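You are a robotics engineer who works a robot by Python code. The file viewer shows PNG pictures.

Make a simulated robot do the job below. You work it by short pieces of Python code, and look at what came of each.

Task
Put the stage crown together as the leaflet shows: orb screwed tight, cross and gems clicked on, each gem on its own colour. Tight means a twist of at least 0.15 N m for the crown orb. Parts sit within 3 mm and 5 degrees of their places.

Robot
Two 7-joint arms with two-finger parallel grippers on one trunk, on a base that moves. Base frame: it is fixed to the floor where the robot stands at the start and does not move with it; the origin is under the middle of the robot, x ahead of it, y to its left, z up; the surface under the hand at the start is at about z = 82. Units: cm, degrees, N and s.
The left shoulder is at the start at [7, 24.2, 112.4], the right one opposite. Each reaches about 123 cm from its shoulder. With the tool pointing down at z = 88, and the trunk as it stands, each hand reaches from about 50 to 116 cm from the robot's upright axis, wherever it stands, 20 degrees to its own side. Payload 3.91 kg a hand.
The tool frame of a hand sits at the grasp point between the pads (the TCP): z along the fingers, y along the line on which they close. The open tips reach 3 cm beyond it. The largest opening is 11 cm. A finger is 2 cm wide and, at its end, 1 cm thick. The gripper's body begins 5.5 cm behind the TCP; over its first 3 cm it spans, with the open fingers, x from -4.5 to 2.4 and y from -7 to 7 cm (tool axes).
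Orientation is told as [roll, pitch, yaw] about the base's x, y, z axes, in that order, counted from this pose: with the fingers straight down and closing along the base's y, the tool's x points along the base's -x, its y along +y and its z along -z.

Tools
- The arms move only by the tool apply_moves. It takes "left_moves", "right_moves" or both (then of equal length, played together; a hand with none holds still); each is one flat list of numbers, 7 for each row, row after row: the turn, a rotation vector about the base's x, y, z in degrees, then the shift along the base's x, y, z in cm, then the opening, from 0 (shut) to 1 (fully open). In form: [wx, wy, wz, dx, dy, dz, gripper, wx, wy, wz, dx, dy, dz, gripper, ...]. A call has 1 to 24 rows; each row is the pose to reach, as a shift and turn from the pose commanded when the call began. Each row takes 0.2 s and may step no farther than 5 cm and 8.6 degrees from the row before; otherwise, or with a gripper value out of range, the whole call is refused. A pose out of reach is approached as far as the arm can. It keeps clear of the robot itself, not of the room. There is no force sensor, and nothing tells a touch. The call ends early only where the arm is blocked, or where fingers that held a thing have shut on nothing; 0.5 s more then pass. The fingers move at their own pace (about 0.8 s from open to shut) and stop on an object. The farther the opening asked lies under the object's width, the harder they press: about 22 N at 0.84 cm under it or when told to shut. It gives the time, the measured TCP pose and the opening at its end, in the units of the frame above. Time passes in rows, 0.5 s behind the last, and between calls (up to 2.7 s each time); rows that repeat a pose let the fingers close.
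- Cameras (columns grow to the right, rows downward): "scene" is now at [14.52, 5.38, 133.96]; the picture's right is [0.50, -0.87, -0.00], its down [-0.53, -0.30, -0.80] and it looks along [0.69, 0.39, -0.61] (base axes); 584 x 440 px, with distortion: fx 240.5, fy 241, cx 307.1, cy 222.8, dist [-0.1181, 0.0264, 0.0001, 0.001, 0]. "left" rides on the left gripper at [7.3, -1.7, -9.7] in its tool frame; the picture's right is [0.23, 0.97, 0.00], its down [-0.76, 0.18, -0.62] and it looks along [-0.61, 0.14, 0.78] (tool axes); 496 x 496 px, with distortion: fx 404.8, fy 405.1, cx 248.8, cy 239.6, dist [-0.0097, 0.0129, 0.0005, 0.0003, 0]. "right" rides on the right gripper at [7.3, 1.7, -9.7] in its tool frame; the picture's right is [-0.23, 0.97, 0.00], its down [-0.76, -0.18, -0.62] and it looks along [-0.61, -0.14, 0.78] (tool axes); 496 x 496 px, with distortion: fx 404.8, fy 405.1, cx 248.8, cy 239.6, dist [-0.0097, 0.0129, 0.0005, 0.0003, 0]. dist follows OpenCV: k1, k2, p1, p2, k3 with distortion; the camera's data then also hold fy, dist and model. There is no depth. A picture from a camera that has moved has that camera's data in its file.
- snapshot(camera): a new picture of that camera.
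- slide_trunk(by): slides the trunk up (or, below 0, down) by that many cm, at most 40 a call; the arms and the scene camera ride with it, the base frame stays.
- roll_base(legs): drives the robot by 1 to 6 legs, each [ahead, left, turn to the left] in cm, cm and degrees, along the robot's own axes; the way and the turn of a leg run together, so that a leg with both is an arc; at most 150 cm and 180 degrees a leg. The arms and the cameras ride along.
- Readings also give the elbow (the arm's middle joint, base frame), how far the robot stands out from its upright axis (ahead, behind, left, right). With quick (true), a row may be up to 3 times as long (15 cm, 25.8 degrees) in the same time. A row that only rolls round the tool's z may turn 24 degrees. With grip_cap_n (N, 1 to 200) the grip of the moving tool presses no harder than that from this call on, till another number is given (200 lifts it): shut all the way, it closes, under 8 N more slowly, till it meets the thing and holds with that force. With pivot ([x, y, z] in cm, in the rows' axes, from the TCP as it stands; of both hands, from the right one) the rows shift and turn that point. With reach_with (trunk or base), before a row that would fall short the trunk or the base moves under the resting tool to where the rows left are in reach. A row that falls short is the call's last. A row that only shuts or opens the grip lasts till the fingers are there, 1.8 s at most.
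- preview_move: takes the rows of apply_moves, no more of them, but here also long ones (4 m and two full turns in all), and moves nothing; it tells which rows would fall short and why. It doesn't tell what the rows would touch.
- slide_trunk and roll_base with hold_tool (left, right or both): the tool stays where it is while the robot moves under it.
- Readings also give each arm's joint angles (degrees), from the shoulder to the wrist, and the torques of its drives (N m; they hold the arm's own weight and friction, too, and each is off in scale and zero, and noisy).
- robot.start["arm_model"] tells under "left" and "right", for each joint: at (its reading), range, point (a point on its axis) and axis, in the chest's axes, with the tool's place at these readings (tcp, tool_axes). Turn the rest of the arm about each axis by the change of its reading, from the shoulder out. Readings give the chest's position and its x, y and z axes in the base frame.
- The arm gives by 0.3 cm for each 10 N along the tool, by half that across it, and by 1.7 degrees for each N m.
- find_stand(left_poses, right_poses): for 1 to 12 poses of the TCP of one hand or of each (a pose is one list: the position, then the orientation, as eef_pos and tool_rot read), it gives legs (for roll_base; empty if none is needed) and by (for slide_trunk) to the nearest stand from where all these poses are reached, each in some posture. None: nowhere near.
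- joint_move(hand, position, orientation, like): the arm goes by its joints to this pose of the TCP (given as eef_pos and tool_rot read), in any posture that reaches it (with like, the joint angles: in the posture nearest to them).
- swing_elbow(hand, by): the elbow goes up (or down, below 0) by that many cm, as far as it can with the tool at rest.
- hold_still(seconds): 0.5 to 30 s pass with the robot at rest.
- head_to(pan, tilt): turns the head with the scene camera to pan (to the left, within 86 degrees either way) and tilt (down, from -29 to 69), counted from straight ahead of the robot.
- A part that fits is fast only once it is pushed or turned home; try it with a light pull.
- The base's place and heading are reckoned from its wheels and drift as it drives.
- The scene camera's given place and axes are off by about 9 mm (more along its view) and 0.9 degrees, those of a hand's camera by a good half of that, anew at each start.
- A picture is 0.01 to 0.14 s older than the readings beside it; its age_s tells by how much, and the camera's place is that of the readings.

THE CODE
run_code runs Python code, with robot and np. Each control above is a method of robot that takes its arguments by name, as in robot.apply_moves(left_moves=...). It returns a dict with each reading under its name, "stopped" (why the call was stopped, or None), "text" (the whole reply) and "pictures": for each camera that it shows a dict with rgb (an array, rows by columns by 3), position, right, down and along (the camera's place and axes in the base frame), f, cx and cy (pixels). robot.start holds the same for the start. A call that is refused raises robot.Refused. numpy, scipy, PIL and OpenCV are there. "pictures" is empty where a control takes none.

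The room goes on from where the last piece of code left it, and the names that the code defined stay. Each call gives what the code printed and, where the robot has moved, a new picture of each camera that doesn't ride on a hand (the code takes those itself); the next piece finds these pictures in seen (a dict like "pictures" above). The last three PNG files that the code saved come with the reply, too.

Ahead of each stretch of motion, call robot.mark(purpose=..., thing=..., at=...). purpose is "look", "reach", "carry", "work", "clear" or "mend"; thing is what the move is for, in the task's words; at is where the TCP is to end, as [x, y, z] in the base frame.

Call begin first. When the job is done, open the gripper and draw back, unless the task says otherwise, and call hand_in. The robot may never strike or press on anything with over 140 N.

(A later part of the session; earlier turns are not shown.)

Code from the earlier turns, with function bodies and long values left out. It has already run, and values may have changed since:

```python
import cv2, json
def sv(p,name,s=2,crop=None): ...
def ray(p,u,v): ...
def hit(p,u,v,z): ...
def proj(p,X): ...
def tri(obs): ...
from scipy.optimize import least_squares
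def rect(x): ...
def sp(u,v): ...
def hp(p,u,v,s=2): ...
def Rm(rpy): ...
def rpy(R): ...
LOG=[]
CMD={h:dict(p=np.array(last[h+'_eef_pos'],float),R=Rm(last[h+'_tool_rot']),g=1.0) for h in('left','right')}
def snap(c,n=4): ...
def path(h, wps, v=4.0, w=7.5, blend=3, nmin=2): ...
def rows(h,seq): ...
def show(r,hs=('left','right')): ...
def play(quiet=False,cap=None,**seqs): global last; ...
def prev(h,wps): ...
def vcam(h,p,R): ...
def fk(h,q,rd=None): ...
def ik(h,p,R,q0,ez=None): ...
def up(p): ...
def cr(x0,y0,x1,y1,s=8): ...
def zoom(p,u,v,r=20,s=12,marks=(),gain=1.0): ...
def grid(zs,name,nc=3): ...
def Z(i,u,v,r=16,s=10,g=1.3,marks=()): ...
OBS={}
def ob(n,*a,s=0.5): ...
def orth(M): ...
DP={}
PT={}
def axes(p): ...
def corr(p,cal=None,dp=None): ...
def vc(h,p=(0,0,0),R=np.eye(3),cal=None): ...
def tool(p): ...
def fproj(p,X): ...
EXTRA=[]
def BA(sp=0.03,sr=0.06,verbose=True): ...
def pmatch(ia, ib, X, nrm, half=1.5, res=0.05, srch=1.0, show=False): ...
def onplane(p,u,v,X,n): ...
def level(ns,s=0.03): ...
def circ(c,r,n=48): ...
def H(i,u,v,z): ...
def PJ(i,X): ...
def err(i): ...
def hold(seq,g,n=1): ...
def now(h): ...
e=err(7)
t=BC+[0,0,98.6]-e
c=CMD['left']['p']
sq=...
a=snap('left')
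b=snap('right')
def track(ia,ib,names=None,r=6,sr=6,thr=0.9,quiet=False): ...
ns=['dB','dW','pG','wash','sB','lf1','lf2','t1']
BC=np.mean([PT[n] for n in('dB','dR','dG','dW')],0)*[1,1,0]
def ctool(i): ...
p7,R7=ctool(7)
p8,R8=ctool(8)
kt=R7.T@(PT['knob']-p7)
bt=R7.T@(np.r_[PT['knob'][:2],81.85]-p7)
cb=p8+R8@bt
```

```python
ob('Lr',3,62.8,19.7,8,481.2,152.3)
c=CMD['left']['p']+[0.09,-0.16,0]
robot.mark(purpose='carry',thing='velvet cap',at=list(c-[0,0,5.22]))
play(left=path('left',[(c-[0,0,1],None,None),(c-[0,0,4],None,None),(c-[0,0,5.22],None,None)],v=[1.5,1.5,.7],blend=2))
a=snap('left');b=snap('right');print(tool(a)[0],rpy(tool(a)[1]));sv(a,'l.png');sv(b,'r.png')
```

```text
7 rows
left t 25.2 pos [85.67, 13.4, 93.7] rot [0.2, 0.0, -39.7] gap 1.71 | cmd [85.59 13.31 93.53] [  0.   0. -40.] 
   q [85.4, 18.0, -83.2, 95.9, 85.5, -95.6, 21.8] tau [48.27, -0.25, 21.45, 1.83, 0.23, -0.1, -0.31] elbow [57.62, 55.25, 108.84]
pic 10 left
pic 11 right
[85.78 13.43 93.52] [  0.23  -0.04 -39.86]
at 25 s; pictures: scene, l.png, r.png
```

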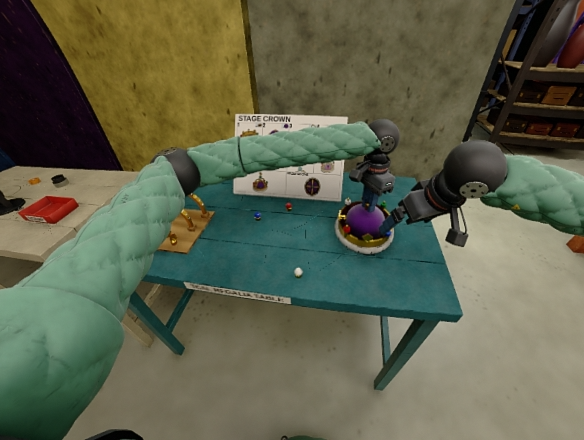

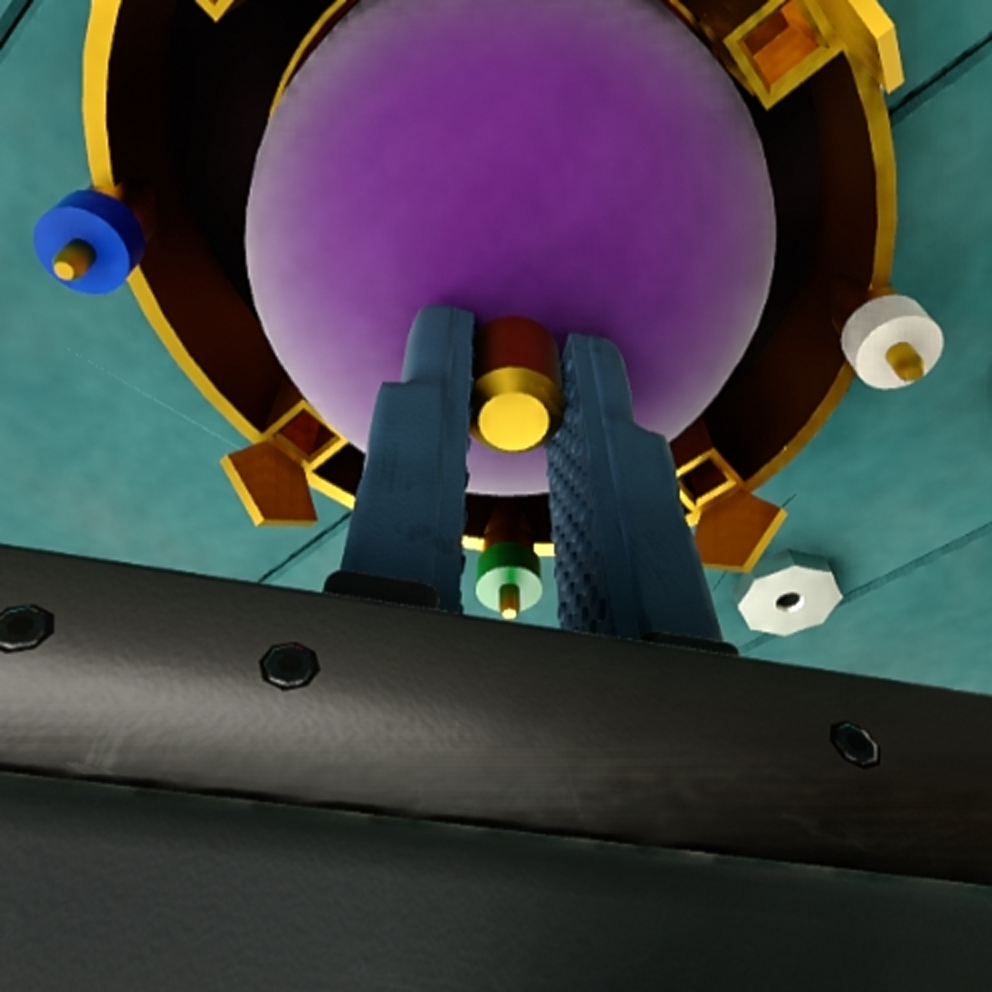

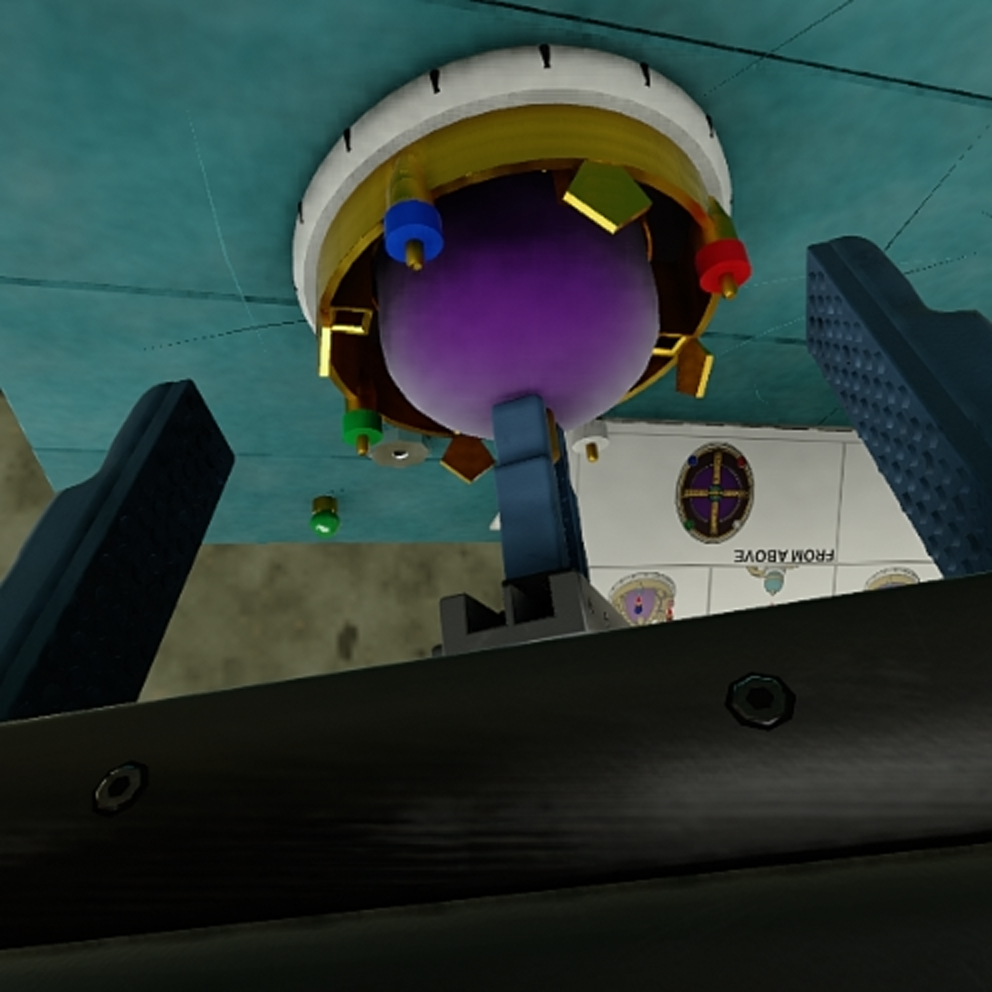

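```python
track(8,10,r=7,sr=8,thr=.85);track(9,11)
ns=['dB','dW','dG','wash','sA','sB','sC','lf1']
def Zs(i,ns,r=20,s=8):
    for n in ns:print(n,'origin',np.round(PJ(i,PT[n])).astype(int)-r,end='; ')
    return [Z(i,*np.round(PJ(i,PT[n])),r,s,marks=PJ(i,list(PT.values()))) for n in ns]
grid(Zs(10,ns,32,5),'a.png',4)
```

```text
[('dB', [4.8, 2.0]), ('pB', [6.4, 0.7]), ('wash', [0.3, -0.4]), ('lf2', [0.7, 0.1]), ('dW', [0.4, 1.1])]
[('dB', [-0.7, -0.2]), ('dR', [-0.4, 0.0]), ('pR', [-0.6, -0.1]), ('dG', [-0.7, -0.1]), ('pG', [-0.7, -0.3]), ('sA', [-0.6, -0.2]), ('lf3', [-0.5, -0.2]), ('lf4', [-0.6, -0.1]), ('gG', [-0.4, 0.0]), ('e1', [-0.7, -0.2]), ('e2', [-0.6, 0.0]), ('e4', [-0.7, -0.2]), ('_L1', [-0.5, -0.0]), ('_L2', [-0.4, -0.1]), ('_L3', [-0.4, -0.1]), ('_L4', [-0.5, -0.1]), ('_L7', [-0.4, -0.1])]
dB origin [ 2 92]; dW origin [418 143]; dG origin [220 264]; wash origin [362 269]; sA origin [118 184]; sB origin [358 -14]; sC origin [318 208]; lf1 origin [340 253];
at 25 s; pictures: a.png
```

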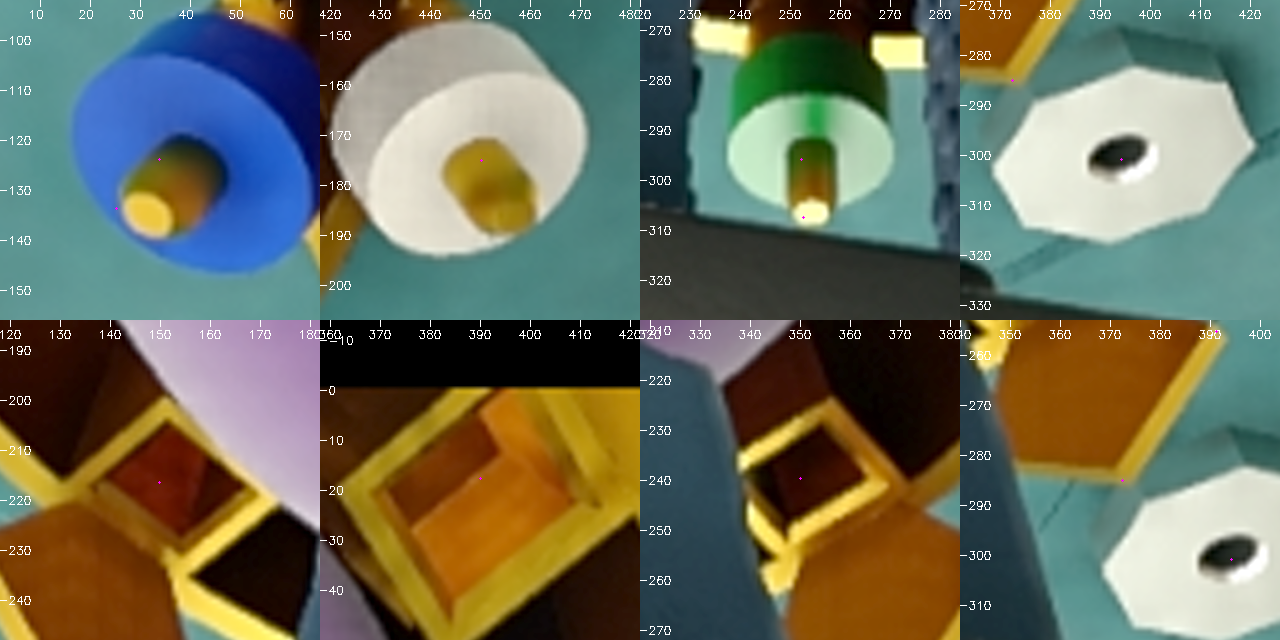

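```python
def fuse(p):
    if p['cam']=='scene' or 'raw' in p:return
    h=p['cam'];t,R=tool(p);p['raw']=(t,R)
    t2=np.array(p['rd'][h+'_eef_pos']);R2=Rm(p['rd'][h+'_tool_rot'])
    t=(t+t2)/2;R=orth(R+R2);q=vcam(h,t,R)
    for k in('position','right','down','along'):p[k]=q[k]
for p in LOG:
    fuse(p)
    if 'raw' in p:h=p['cam'];print(p['id'],h,p['raw'][0]-p['cmd'][h]['p'],p['rd'][h+'_eef_pos']-p['cmd'][h]['p'],rpy(p['raw'][1])-p['rd'][h+'_tool_rot'])
_snap=snap
def snap(c,n=4):
    p=_snap(c,n);fuse(p);return p
ob('dB',10,40.6,125.3,s=.8);ob('pB',10,31.6,135);ob('dW',10,449.6,176.2);ob('dG',10,254.1,294.9);ob('pG',10,254.2,306.6);ob('wash',10,394.6,300.7);ob('lf1',10,372.8,284.4)
ob('sA',10,152.4,217.4,s=.8);ob('sB',10,390,20.6,s=.8);ob('sC',10,351.2,238.6,s=.8)
DP.clear();BA(sp=0.06,sr=0.06)
BC=np.mean([PT[n] for n in('dB','dR','dG','dW')],0)*[1,1,0];print(BC)
for i in(4,7,8,10):print(i,ctool(i)[0],ctool(i)[0]-LOG[i]['cmd']['left']['p'],rpy(ctool(i)[1]))
q=np.array([H(10,358+(x-320)/5,-14+(y-320)/5,PT['sB'][2]) for x,y in[(383,487),(452,603),(580,497),(505,385)]]);print(np.linalg.norm(q-np.roll(q,1,0),axis=1))
WV=np.array([H(10,362+(x-960)/5,269+y/5,PT['wash'][2]) for x,y in[(1137,67),(1226,82),(1255,147),(1208,212),(1109,243),(1021,232),(992,171),(1037,102)]]);d=WV-WV.mean(0);print(WV.mean(0),np.linalg.norm(d,axis=1),np.degrees(np.arctan2(d[:,1],d[:,0]))%45)
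```

```text
1 left [ 0.04 -0.   -0.07] [0. 0. 0.] [ 0.14 -0.    0.02]
2 right [-0.09 -0.07  0.09] [0. 0. 0.] [ 0.05  0.02 -0.  ]
3 left [ 0.06  0.03 -0.12] [-0.11 -0.05  0.05] [ 0.05  0.   -0.19]
4 left [ 0.1  -0.1  -0.13] [ 0.02 -0.07 -0.01] [ 0.   -0.08 -0.06]
5 right [-0.24 -0.09  0.06] [-0.21 -0.01 -0.08] [ 0.12 -0.04  0.15]
7 left [ 0.04 -0.1  -0.15] [-0.    0.04 -0.1 ] [ 0.04  0.01 -0.06]
8 left [-0.07  0.05 -0.04] [-0.09  0.03 -0.11] [-0.06 -0.05 -0.09]
9 right [-0.19 -0.31  0.1 ] [-0.06 -0.09 -0.07] [ 0.11 -0.05 -0.05]
10 left [ 0.19  0.12 -0.01] [0.08 0.09 0.17] [ 0.03 -0.04 -0.16]
11 right [-0.2  -0.32  0.09] [-0.08 -0.1  -0.08] [ 0.11 -0.05 -0.05]
rms 0.39068807762061863 fw [0.96 2.99 0.04]
left [-0.29  0.03 -0.93 -0.41  0.18  0.31] +- [0.06 0.05 0.09 0.14 0.19 0.08]
right [ 0.02 -0.02 -0.19 -0.56  0.17  0.16] +- [0.04 0.04 0.09 0.1  0.11 0.07]
scene [ 0.93 -0.78 -0.57 -0.42  0.39  0.53] +- [0.38 0.36 0.24 0.26 0.26 0.15]
 pic 0 [ 0.01 -0.01 -0.   -0.    0.    0.  ] rms 0.20 16
 pic 1 [ 0.01  0.02  0.   -0.01  0.01 -0.  ] rms 0.21 11
 pic 2 [ 0.04 -0.    0.03 -0.01  0.03 -0.02] rms 0.33 19
 pic 3 [-0.   -0.04 -0.01  0.03  0.   -0.02] rms 0.14 17
 pic 4 [ 0.03  0.02 -0.   -0.01  0.01  0.  ] rms 0.21 9
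 pic 5 [ 0.   -0.    0.   -0.   -0.03  0.02] rms 0.18 29
 pic 7 [-0.04 -0.03  0.   -0.   -0.01  0.01] rms 0.34 2
 pic 8 [ 0.03  0.04  0.04 -0.02  0.02  0.01] rms 0.19 8
 pic 9 [-0.02 -0.01 -0.02  0.01  0.    0.01] rms 0.14 18
 pic 10 [-0.01 -0.03 -0.08  0.01 -0.01  0.  ] rms 0.30 11
 pic 11 [-0.01  0.   -0.01 -0.01  0.01  0.01] rms 0.10 17
fing [[0.1, -0.1], [-0.1, -0.6], [-0.2, 0.3], [0.1, -0.3], [0.1, 0.0], [0.0, 0.5], [-0.1, -0.3], [-0.1, 0.4]]
dB [80.56  6.09 88.04] [0.05 0.04 0.07]
pB [80.59  6.08 88.92] [0.05 0.04 0.07]
dR [77.6  17.46 88.05] [0.06 0.05 0.08]
pR [77.65 17.44 88.89] [0.06 0.06 0.08]
dG [93.72  9.49 88.05] [0.08 0.05 0.08]
pG [93.74  9.47 88.9 ] [0.08 0.05 0.08]
wash [104.41  16.51  82.72] [0.18 0.08 0.16]
sA [87.46  6.51 86.25] [0.07 0.05 0.08]
sB [83.85 20.41 86.23] [0.06 0.06 0.09]
sC [93.88 15.59 86.23] [0.09 0.06 0.09]
t1 [84.06 -0.7  81.57] [0.18 0.07 0.23]
t2 [99.26  0.67 81.57] [0.33 0.11 0.24]
lf1 [94.92 15.86 89.04] [0.09 0.05 0.09]
lf2 [94.57 17.31 87.81] [0.09 0.06 0.1 ]
lf3 [83.61 21.5  89.05] [0.08 0.08 0.09]
lf4 [82.19 21.15 87.8 ] [0.08 0.08 0.1 ]
bc [73.84 64.37 82.67] [0.13 0.13 0.17]
k1 [69.79 64.28 83.94] [0.11 0.12 0.17]
k2 [69.27 66.36 83.92] [0.11 0.13 0.17]
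k3 [69.75 64.27 82.67] [0.11 0.13 0.17]
k4 [69.2  66.34 82.66] [0.11 0.13 0.17]
k5 [70.11 64.82 83.94] [0.11 0.13 0.17]
Lc [86.47 65.53 82.25] [0.21 0.17 0.27]
Li [87.02 64.69 82.95] [0.21 0.17 0.26]
prl [70.55 65.17 87.82] [0.11 0.12 0.16]
gG [114.9   15.15  83.6 ] [0.3  0.12 0.19]
e1 [75.88  9.02 83.44] [0.07 0.06 0.11]
e2 [74.97 12.56 83.41] [0.07 0.07 0.11]
e4 [78.29  6.18 83.4 ] [0.08 0.05 0.12]
dW [90.76 20.86 88.07] [0.07 0.06 0.08]
gB [76.81 47.96 83.72] [0.4  0.16 0.46]
h1 [61.52 71.99 92.95] [0.2  0.18 0.38]
h2 [68.19 73.7  93.72] [0.27 0.21 0.36]
knob [62.96 44.38 92.  ] [0.16 0.06 0.28]
Lr [97.56 25.9  82.9 ] [0.15 0.09 0.16]
[85.66 13.47  0.  ]
4 [62.57 45.25 98.95] [ 0.07 -0.05 -0.05] [-0.19  0.05 -0.02]
7 [62.96 44.36 93.14] [ 0.01 -0.07 -0.14] [-0.19  0.1  -0.04]
8 [85.49 13.51 98.68] [-0.01  0.05 -0.07] [  0.19  -0.04 -39.74]
10 [85.65 13.43 93.65] [0.06 0.13 0.12] [  0.2   -0.01 -39.79]
[1.07 1.12 1.15 1.09]
[104.43  16.5   82.72] [2.02 2.05 2.02 2.08 2.01 2.12 2.01 2.04] [25.1  28.2  25.37 26.06 24.97 27.07 25.65 24.54]
at 25 s; pictures: none, as the robot has not moved
```

```python
c=CMD['left']['p']
robot.mark(purpose='clear',thing='velvet cap',at=list(c+[0,0,6]))
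play(left=hold([],0) if 0 else [(c,CMD['left']['R'],0.36)],quiet=True)
robot.mark(purpose='reach',thing='short arch',at=[62.1,69.6,94])
sq=path('left',[(c+[0,0,6],None,None),((76,38,103),Rm((0,0,-55)),None),((62.1,69.6,101),Rm((0,0,-75.6)),None)],v=[3,4.5,4.5])
play(left=sq)
a=snap('left');b=snap('right');snap('scene');sv(a,'l.png');sv(b,'r.png')
```

```text
19 rows
left t 31.0 pos [61.93, 69.54, 100.88] rot [-0.4, 0.0, -75.3] gap 4.0 | cmd [ 62.1  69.6 101. ] [  0.    0.  -75.6] 
   q [84.8, 74.8, -75.0, 110.5, 92.1, -99.7, -55.4] tau [27.31, 3.84, 20.71, -0.13, 0.0, -0.11, -0.46] elbow [13.77, 82.25, 111.91]
pic 12 left
pic 13 right
pic 14 scene
at 31 s; pictures: scene, l.png, r.png
```

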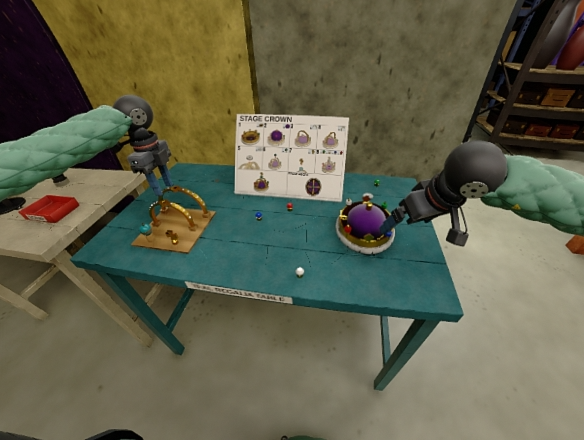

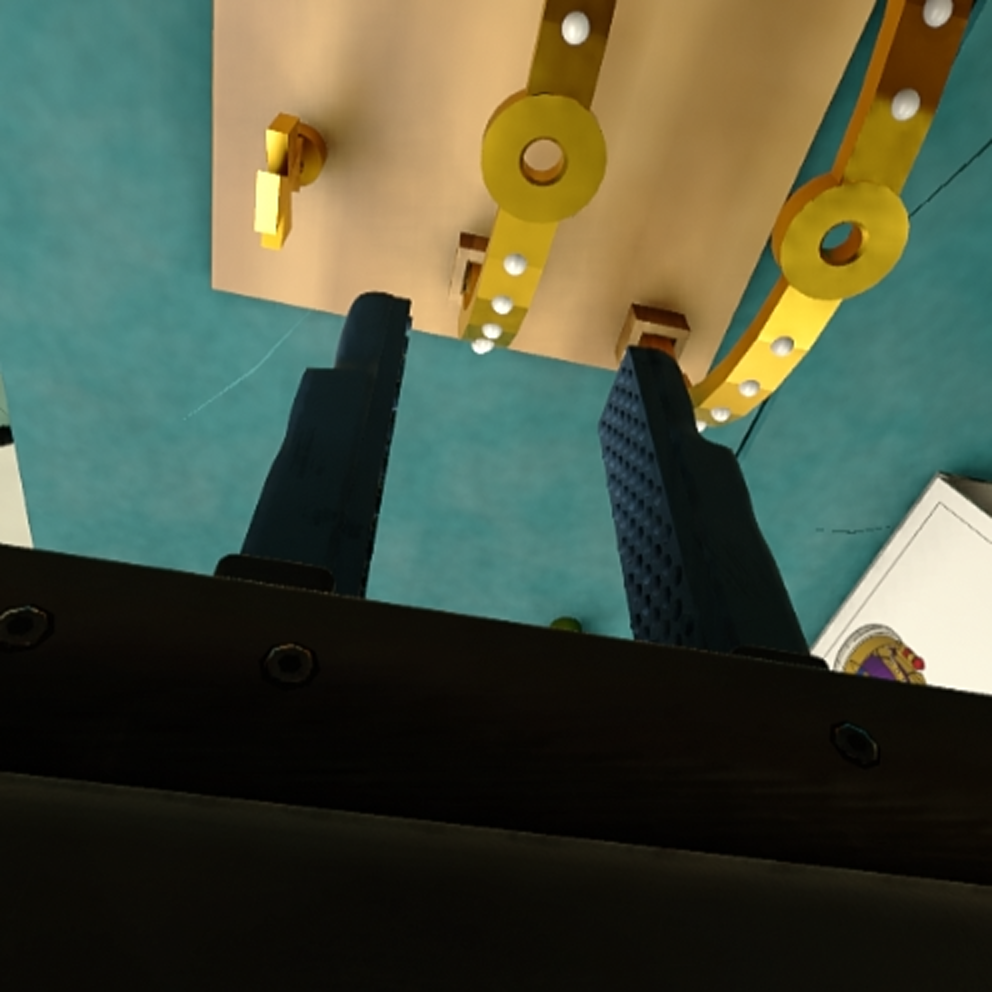

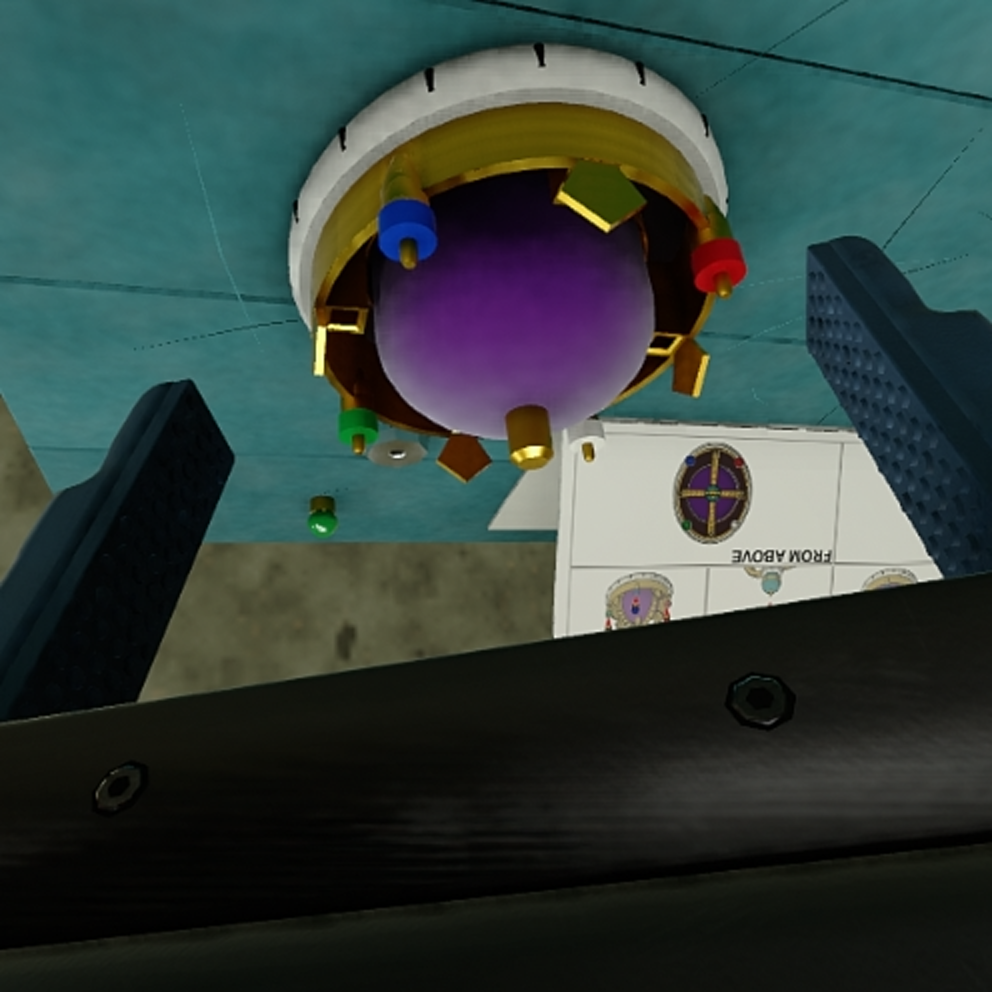

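```python
from scipy import ndimage as ndi
def pearl(i,u,v,r=9):
    a=LOG[i]['rgb'].astype(float);u0=int(round(u));v0=int(round(v));x0=max(u0-r,0);y0=max(v0-r,0)
    b=a[y0:v0+r+1,x0:u0+r+1];w=b[...,2]/(b[...,0]+10);m=(w>0.6)&(b[...,0]>0.85*b[...,1])&(b[...,2]>110)
    l,n=ndi.label(m)
    if n==0:return None
    cs=np.array(ndi.center_of_mass(m,l,range(1,n+1)))[:,::-1]+[x0,y0];k=np.argmin(np.linalg.norm(cs-[u,v],axis=1));return cs[k]
PE={'a+1':((746,343),(575,28)),'a-1':((613,346),(514,264)),'a-2':((577,340),(502,304)),'a-3':((545,330),(491,331)),
'b+1':((730,490),(905,104)),'b-1':((599,493),(782,345)),'b-2':((561,485),(748,388)),'b-3':((527,473),(720,414))}
m1=[];m2=[]
for n,(p1,p2) in PE.items():
    q1=pearl(1,p1[0]/2,p1[1]/2,6);q2=pearl(12,p2[0]/2,p2[1]/2,10);m1.append(q1);m2.append(q2);ob(n,1,*q1,12,*q2)
grid([Z(1,341,172,20,8),Z(1,333,246,20,8),Z(12,272,79,40,4),Z(12,421,120,40,4),Z(1,310,205,80,2,marks=m1),Z(12,250,152,32,5,marks=m2),Z(12,375,192,32,5,marks=m2),Z(12,328,165,32,5),
Z(1,281,54,32,5),Z(12,144,90,40,4),Z(12,472,245,20,8),Z(12,106,144,20,8),Z(1,208,11,20,8),Z(1,249,127,20,8),Z(1,398,125,20,8),Z(13,265,220,20,8)],'a.png',4)
track(5,13)
```

```text
[('dB', [0.4, 0.6]), ('pB', [0.2, 0.5]), ('dR', [0.3, 0.7]), ('pR', [0.3, 0.7]), ('dG', [-0.1, 0.4]), ('pG', [0.1, 0.4]), ('wash', [-0.1, 0.2]), ('sA', [-0.6, 0.3]), ('sB', [0.4, 0.6]), ('lf1', [0.2, 0.6]), ('lf2', [0.1, 0.6]), ('lf3', [0.3, 0.7]), ('lf4', [0.3, 0.7]), ('gG', [0.0, 0.3]), ('e1', [0.4, 0.6]), ('e2', [0.5, 0.6]), ('e4', [0.5, 0.5]), ('dW', [0.1, 0.6]), ('_L1', [0.0, 0.6]), ('_L2', [0.2, 0.7]), ('_L3', [0.2, 0.7]), ('_L4', [0.1, 0.6]), ('_L7', [0.1, 0.7])]
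at 31 s; pictures: a.png
```

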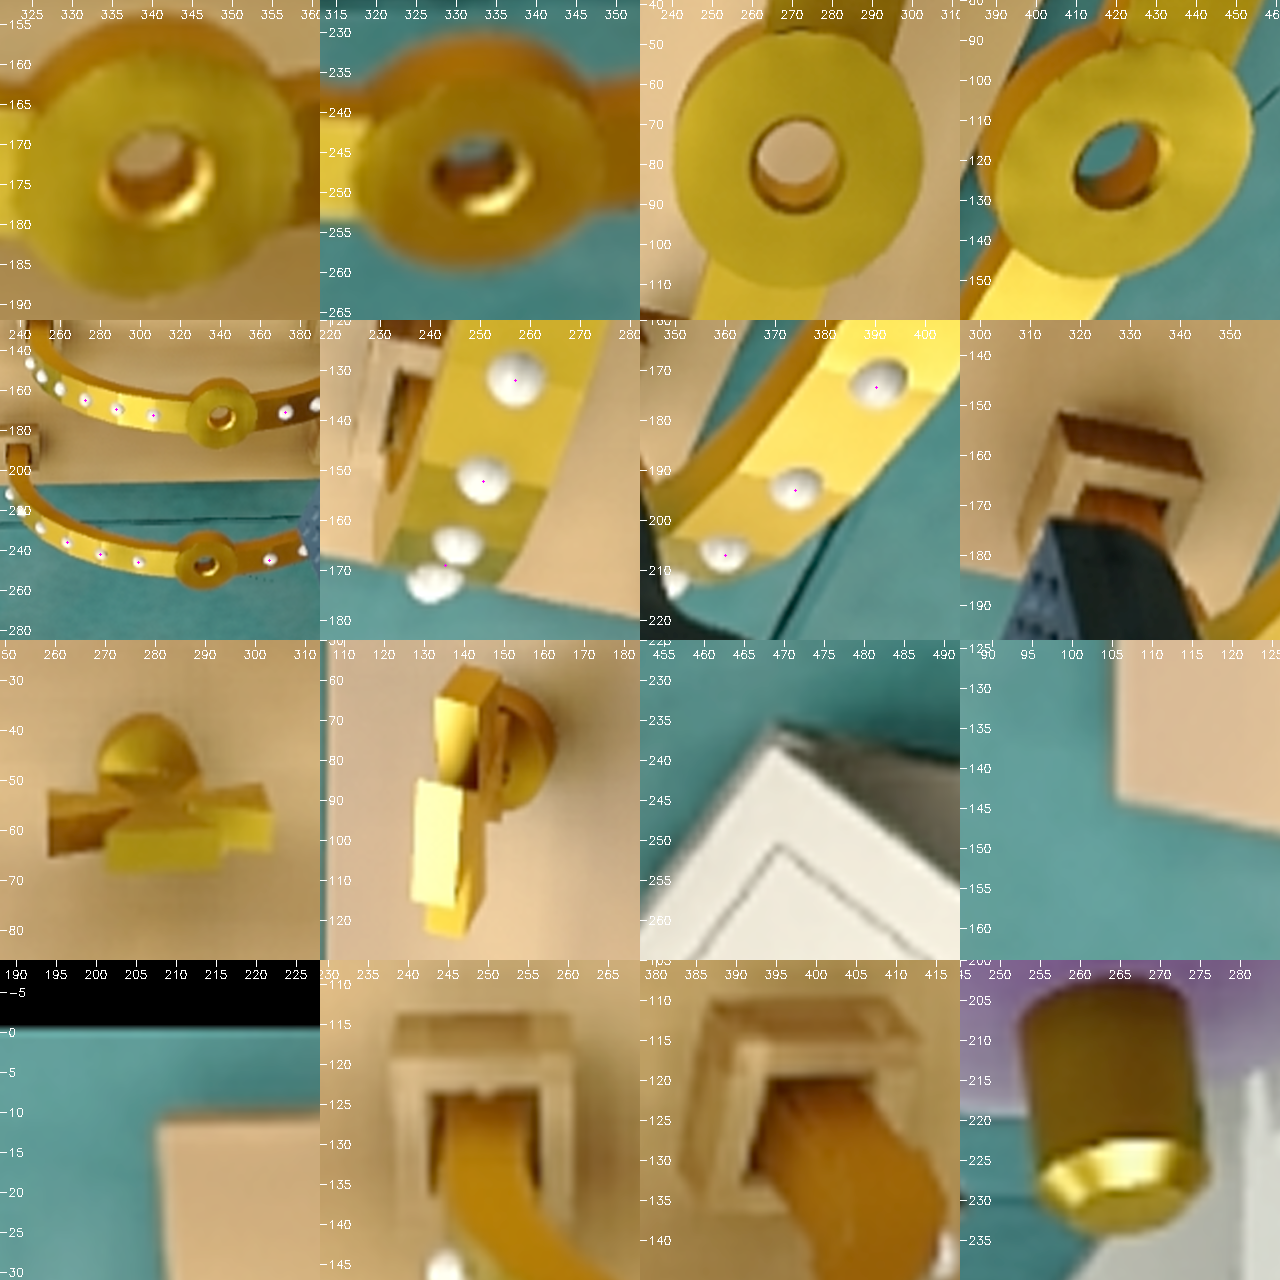

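```python
ob('h1',1,340.5,173.9,12,271.5,80.4);ob('h2',1,333,247.7,12,421.6,121.2);ob('a-3',12,245.4,165);ob('k2',12,315.8,158);ob('k4',12,316,151.6)
ob('x1',1,270,68.4,12,137.75,116.75);ob('x2',1,293.2,67.2,12,139.75,86.5);ob('Li',12,469.5,250.6);ob('Lc',12,469,237.8);ob('bc2',12,105.3,143.9,1,207.6,11.5)
EXTRA[4]=level(['bc','bc2','k3','k4']);EXTRA.append(level(['Li','Lr']))
BA(sp=0.06,sr=0.06,verbose=False)
for n in['h1','h2','x1','x2','bc','k1','Lc','t1','sA','sB','sC','dB','wash']+list(PE):print(n,PT[n])
BC=np.mean([PT[n] for n in('dB','dR','dG','dW')],0)*[1,1,0];print('BC',BC,'knob',H(13,266.2,231.2,92.45))
def az(d): return np.degrees(np.arctan2(d[1],d[0]))
print(az(PT['a+1']-PT['a-3']),az(PT['b+1']-PT['b-3']),az(PT['bc']-PT['bc2']),az(PT['h2']-PT['h1']),az(PT['sB']-PT['sA']),az(PT['dR']+PT['dW']-PT['dB']-PT['dG']),az(PT['dG']+PT['dW']-PT['dB']-PT['dR']))
print(ctool(12)[0],rpy(ctool(12)[1]))
z=PT['k1'][2]
s1=[H(1,229+(x-320)/8,107+(y-960)/8,z) for x,y in[(427,1093),(538,1091),(540,1193),(430,1195)]];s2=[H(1,378+(x-640)/8,105+(y-960)/8,z) for x,y in[(766,1077),(872,1075),(742,1180)]]
print(np.array(s1),np.array(s2),np.mean(s1,0),(s2[1]+s2[2])/2)
z=PT['h1'][2];print('hub d',np.linalg.norm(H(12,240.5,80,z)-H(12,302.7,80,z)),'hole',np.linalg.norm(H(12,259.3,80.4,z)-H(12,283.7,80.4,z)),np.linalg.norm(H(12,261,80,z)-H(12,281.7,80,z)),'w',np.linalg.norm(H(12,248,105,z)-H(12,278,110,z)))
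z=PT['h2'][2];print('hub2 d',[np.linalg.norm(H(12,u,v,z)-PT['h2']) for u,v in[(389.5,127),(454,113),(413,149.3)]])
```

```text
rms 0.4262627057049183 fw [0.96 3.   0.05]
left [-0.24  0.03 -0.95 -0.39  0.01  0.25] +- [0.03 0.05 0.08 0.12 0.1  0.06]
right [ 0.03 -0.02 -0.2  -0.56  0.16  0.15] +- [0.03 0.04 0.08 0.1  0.1  0.07]
scene [ 0.78 -0.8  -0.53 -0.42  0.51  0.54] +- [0.36 0.32 0.19 0.23 0.24 0.13]
  big k2 12 [1.47 0.9 ]
h1 [61.55 71.88 92.95]
h2 [68.3  73.66 93.68]
x1 [56.48 64.98 87.77]
x2 [56.   66.74 87.7 ]
bc [73.76 64.26 82.72]
k1 [69.72 64.17 84.  ]
Lc [86.45 65.4  82.32]
t1 [84.03 -0.7  81.6 ]
sA [87.44  6.49 86.27]
sB [83.83 20.4  86.26]
sC [93.85 15.57 86.25]
dB [80.54  6.08 88.07]
wash [104.34  16.47  82.75]
a+1 [60.87 74.4  92.62]
a-1 [62.21 69.32 92.6 ]
a-2 [62.58 67.96 92.01]
a-3 [62.88 66.77 91.19]
b+1 [67.56 76.42 93.35]
b-1 [69.02 70.79 93.33]
b-2 [69.45 69.2  92.73]
b-3 [69.82 67.77 91.85]
BC [85.64 13.46  0.  ] knob [85.95 13.82 92.45]
104.75897434891095 104.63757252428329 14.5725192302749 14.777131522352986 104.52413543119741 104.61120454976736 14.48320882557508
[ 61.98  69.47 100.82] [ -0.37  -0.09 -75.38]
[[62.97 64.15 84.  ]
 [62.64 65.43 84.  ]
 [63.89 65.77 84.  ]
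 [64.22 64.47 84.  ]] [[59.3  78.05 84.  ]
 [58.99 79.26 84.  ]
 [60.56 78.34 84.  ]] [63.43 64.95 84.  ] [59.77 78.8  84.  ]
hub d 2.748124060473847 hole 1.0786723706300019 0.9145553050653384 w 1.407303010560268
hub2 d [np.float64(1.4129991206350627), np.float64(1.3970191771173235), np.float64(1.386356916143183)]
at 31 s; pictures: none, as the robot has not moved
```

```python
def aim(i,p,R):
    h=LOG[i]['cam'];t,Q=ctool(i);c=LOG[i]['cmd'][h]
    return np.array(p)-(t-c['p']),orth(c['R']@Q.T@R)
def dirv(a): return np.array([np.cos(np.radians(a)),np.sin(np.radians(a)),0])
g=PT['h1']+2.65*dirv(-75.3);g[2]=94.0
p,R=aim(12,g,Rm((0,0,-75.3)))
robot.mark(purpose='reach',thing='short arch',at=list(g))
play(left=hold(path('left',[(p,R,0.3)],v=2.5),0))
a=snap('left');print(ctool(a['id'])[0],rpy(ctool(a['id'])[1]));sv(a,'l.png')
```

```text
7 rows
left t 33.2 pos [62.32, 69.58, 94.19] rot [0.3, -0.1, -75.6] gap 1.35 | cmd [62.34 69.44 94.18] [  0.37   0.09 -75.52] 
   q [79.6, 75.2, -76.5, 111.0, 88.3, -93.5, -56.0] tau [27.95, 6.1, 23.6, 0.35, -0.12, 0.11, -0.56] elbow [13.21, 82.57, 110.18]
pic 15 left
[62.4  69.44 94.12] [  0.38  -0.14 -75.65]
at 33 s; pictures: scene, l.png
```

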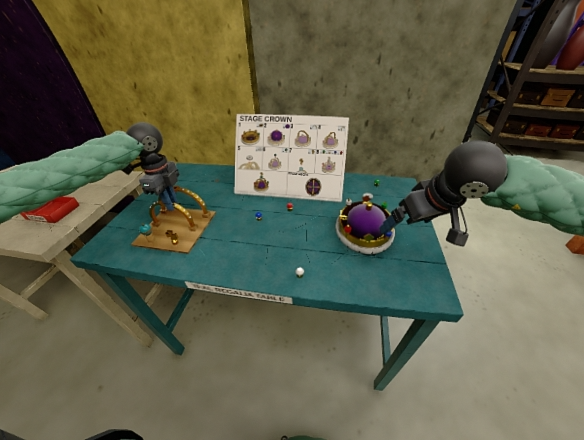

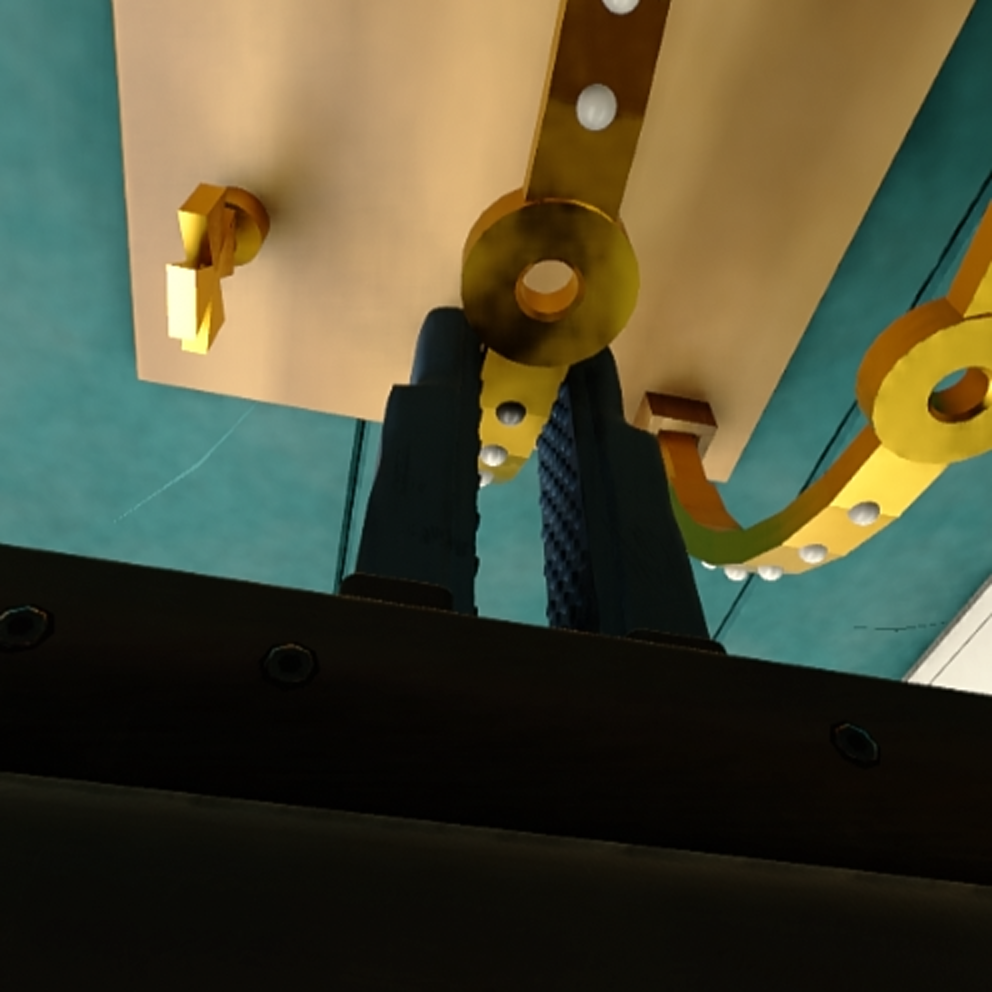

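```python
track(12,15,['bc2','k2','k4','x1','x2','b-1','b-2','h2'],thr=.85)
def intool(h,u,v,X,n): return onplane(vc(h),u,v,np.array(X,float),np.array(n,float))
p15,R15=ctool(15)
ht=R15.T@(H(15,273.8,144.6,PT['h1'][2])-p15);print('hub in tool',ht, 'pearl',R15.T@(H(15,*pearl(15,298,53,14),PT['a+1'][2])-p15))
Rt=Rm((0,0,-75.45));t=BC-Rt@ht;t[2]=98.5
c=CMD['left']['p']
robot.mark(purpose='carry',thing='short arch',at=list(t-[0,0,2]))
sq=path('left',[(c+[0,0,5],None,None),((68,55,106),Rt,None),(np.r_[t[:2],107],None,None),(t,None,None)],v=[2,4,4.5,2.5])
print(np.array([s[0] for s in sq]))
play(left=sq)
a=snap('left');b=snap('right');snap('scene');print(ctool(a['id'])[0],rpy(ctool(a['id'])[1]));sv(a,'l.png');sv(b,'r.png')
```

```text
[('bc2', [1.5, 0.6]), ('k2', [0.6, 0.4]), ('k4', [0.9, 0.5]), ('x2', [1.6, 0.8]), ('b-1', [0.9, 1.3])]
hub in tool [ 2.54 -0.03  1.16] pearl [ 5.15 -0.05  1.48]
[[ 62.34  69.44  94.51]
 [ 62.34  69.44  95.48]
 [ 62.38  69.33  97.07]
 [ 62.81  68.25  98.95]
 [ 63.67  66.03 100.69]
 [ 64.92  62.86 102.29]
 [ 66.23  59.52 103.86]
 [ 67.65  55.94 105.13]
 [ 69.21  52.12 105.89]
 [ 70.86  48.13 106.16]
 [ 72.55  44.06 106.25]
 [ 74.28  39.91 106.34]
 [ 76.01  35.75 106.44]
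 [ 77.7   31.68 106.53]
 [ 79.4   27.61 106.62]
 [ 81.13  23.46 106.72]
 [ 82.85  19.3  106.81]
 [ 84.48  15.4  106.8 ]
 [ 85.63  12.65 106.07]
 [ 86.22  11.21 104.47]
 [ 86.31  11.01 102.09]
 [ 86.31  11.01 100.1 ]
 [ 86.31  11.01  98.9 ]
 [ 86.31  11.01  98.5 ]]
24 rows
left t 39.1 pos [86.07, 10.94, 98.42] rot [-0.2, 0.0, -75.7] gap 1.35 | cmd [86.31 11.01 98.5 ] [  0.     0.   -75.45] 
   q [91.3, 15.7, -85.3, 93.9, 91.2, -94.7, -13.1] tau [48.64, 0.49, 22.68, -1.35, -0.11, -0.2, -0.65] elbow [58.75, 53.42, 113.79]
pic 16 left
pic 17 right
pic 18 scene
[86.14 10.95 98.42] [ -0.15  -0.06 -75.7 ]
at 39 s; pictures: scene, l.png, r.png
```

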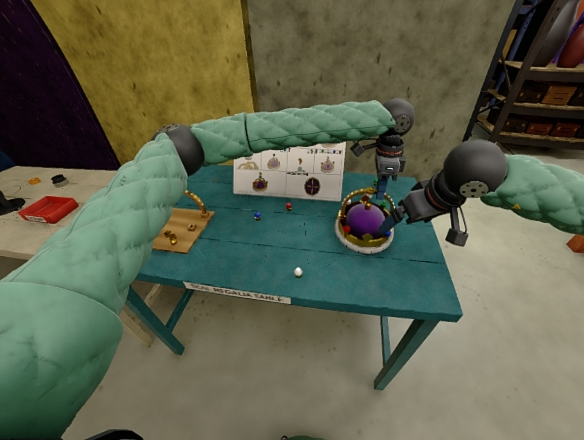

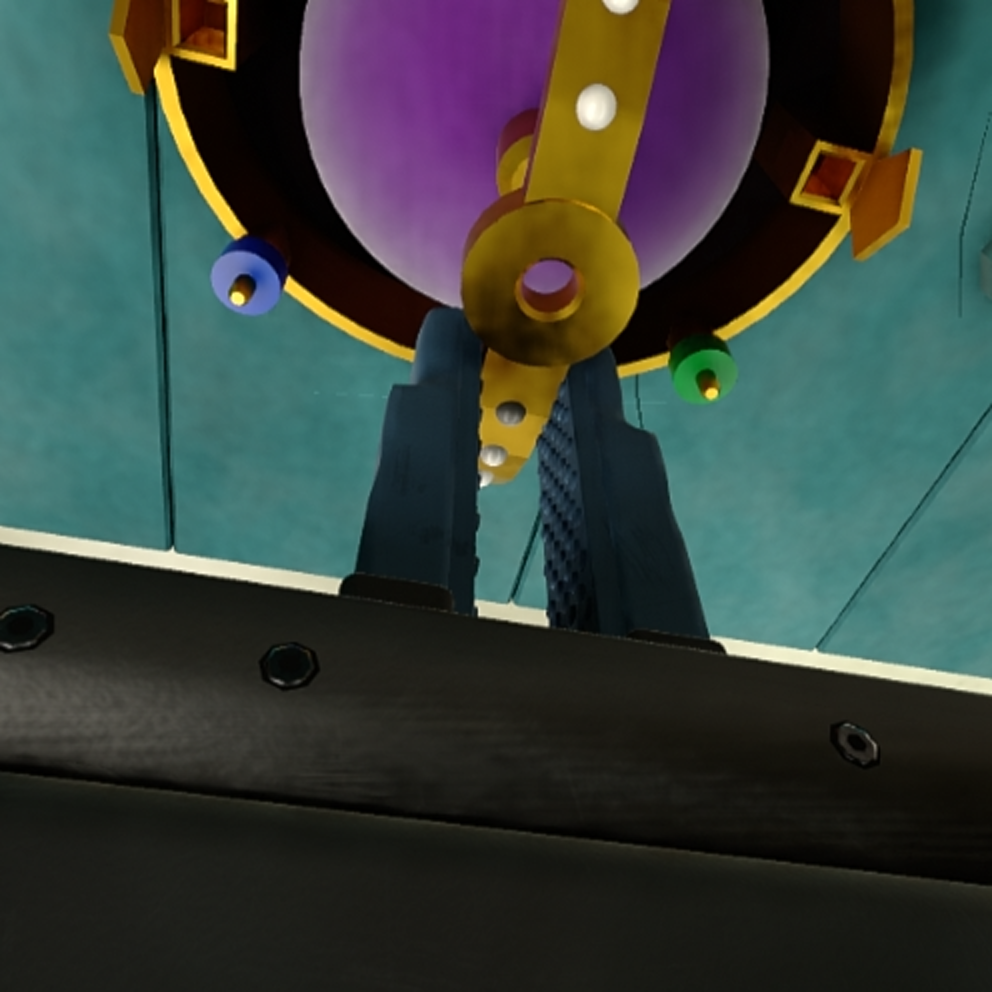

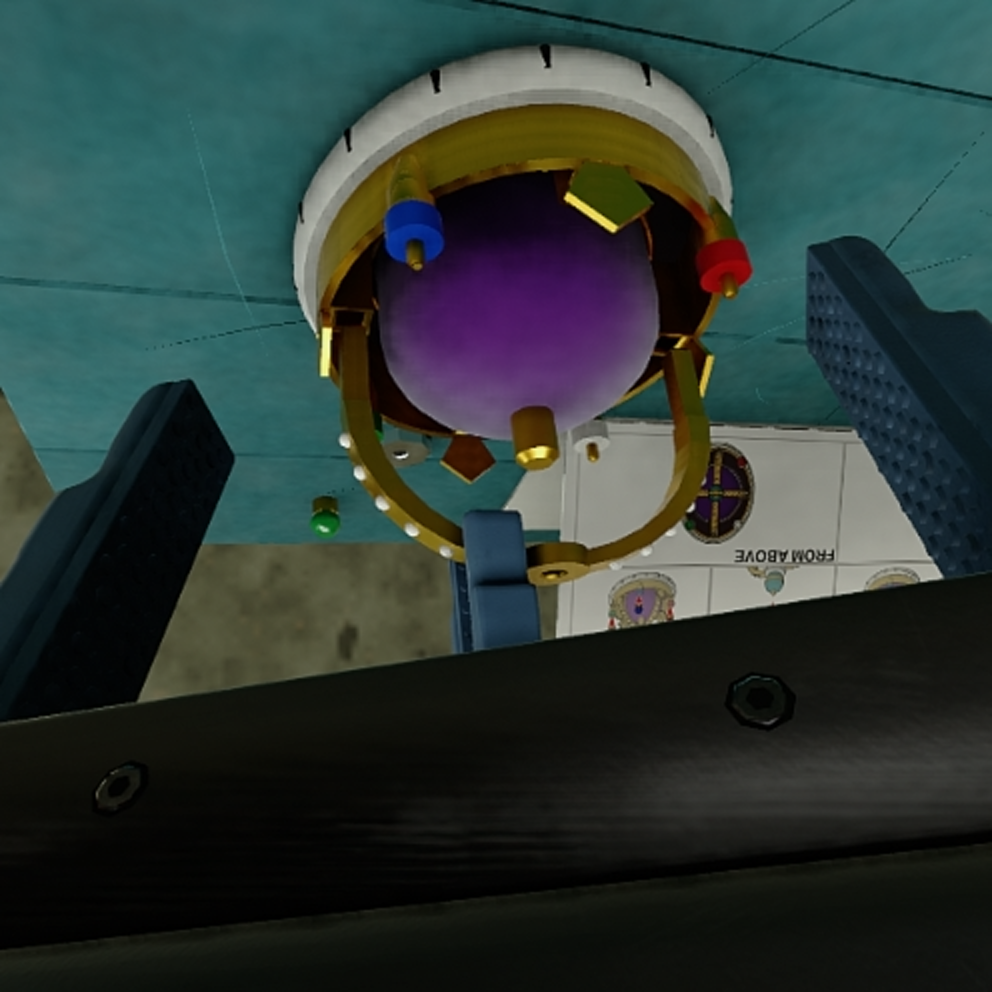

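```python
track(11,17)
OBS['sA'].pop(17,None)
def pnp(i,sp=0.07,sr=0.07):
    ns=[n for n in OBS if i in OBS[n] and n in PT];X=np.array([PT[n] for n in ns]);o=np.array([OBS[n][i] for n in ns])
    s=least_squares(lambda d:np.r_[((fproj(corr(i,dp=d),X)-o[:,:2])/o[:,2:]).ravel(),d/([sp]*3+[sr]*3)],np.zeros(6),loss='soft_l1',f_scale=2.5);DP[i]=s.x
    e=PJ(i,X)-o[:,:2];print('pnp',i,s.x,'rms %.2f'%np.sqrt(np.mean(e**2)),[(n,x.round(1)) for n,x in zip(ns,e) if abs(x).max()>1])
pnp(17);pnp(15)
def sqr(c,a,w,d=None):
    d=d or w;e=dirv(a);f=dirv(a+90);return np.array([c+e*w/2*i+f*d/2*j for i,j in((1,1),(1,-1),(-1,-1),(-1,1))])
p16,R16=ctool(16)
feet=[p16+R16@(ht+[s*7.18,0,10.23]) for s in(-1,1)];print(feet,PT['sA'],PT['sB'])
mk=PJ(17,np.r_[sqr(feet[0],14.5,.9),sqr(feet[1],14.5,.9),[p16+R16@ht]])
grid([Z(17,175,164,20,12,1.8,mk),Z(17,337,177,20,12,1.8,mk),Z(17,278,284,20,12,1.5,mk)],'a.png',3)
PT['sD']=PT['sA']+PT['sB']-PT['sC']
grid(Zs(16,['dB','dG','sC','sD'],20,8),'b.png',4)
```

```text
[('dB', [1.6, 1.7]), ('dR', [1.7, 1.6]), ('pR', [1.6, 1.5]), ('lf4', [1.5, 1.3]), ('gG', [1.0, 0.8]), ('e1', [1.7, 1.7]), ('e2', [1.6, 1.5]), ('e4', [1.7, 1.7]), ('_L2', [1.0, 0.7]), ('_L3', [1.8, 1.6]), ('_L4', [1.1, 1.0]), ('_L7', [1.1, 1.0])]
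pnp 17 [-0.08 -0.09  0.    0.05 -0.08  0.01] rms 0.20 []
pnp 15 [-0.04 -0.04 -0.06 -0.01 -0.02 -0.02] rms 0.79 [('k2', array([1.9, 1.3]))]
[array([87.23,  6.42, 87.03]), array([83.68, 20.34, 87.02])] [87.44  6.49 86.27] [83.83 20.4  86.26]
dB origin [103 122]; dG origin [333 169]; sC origin [395  68]; sD origin [80 -9];
at 39 s; pictures: a.png, b.png
```

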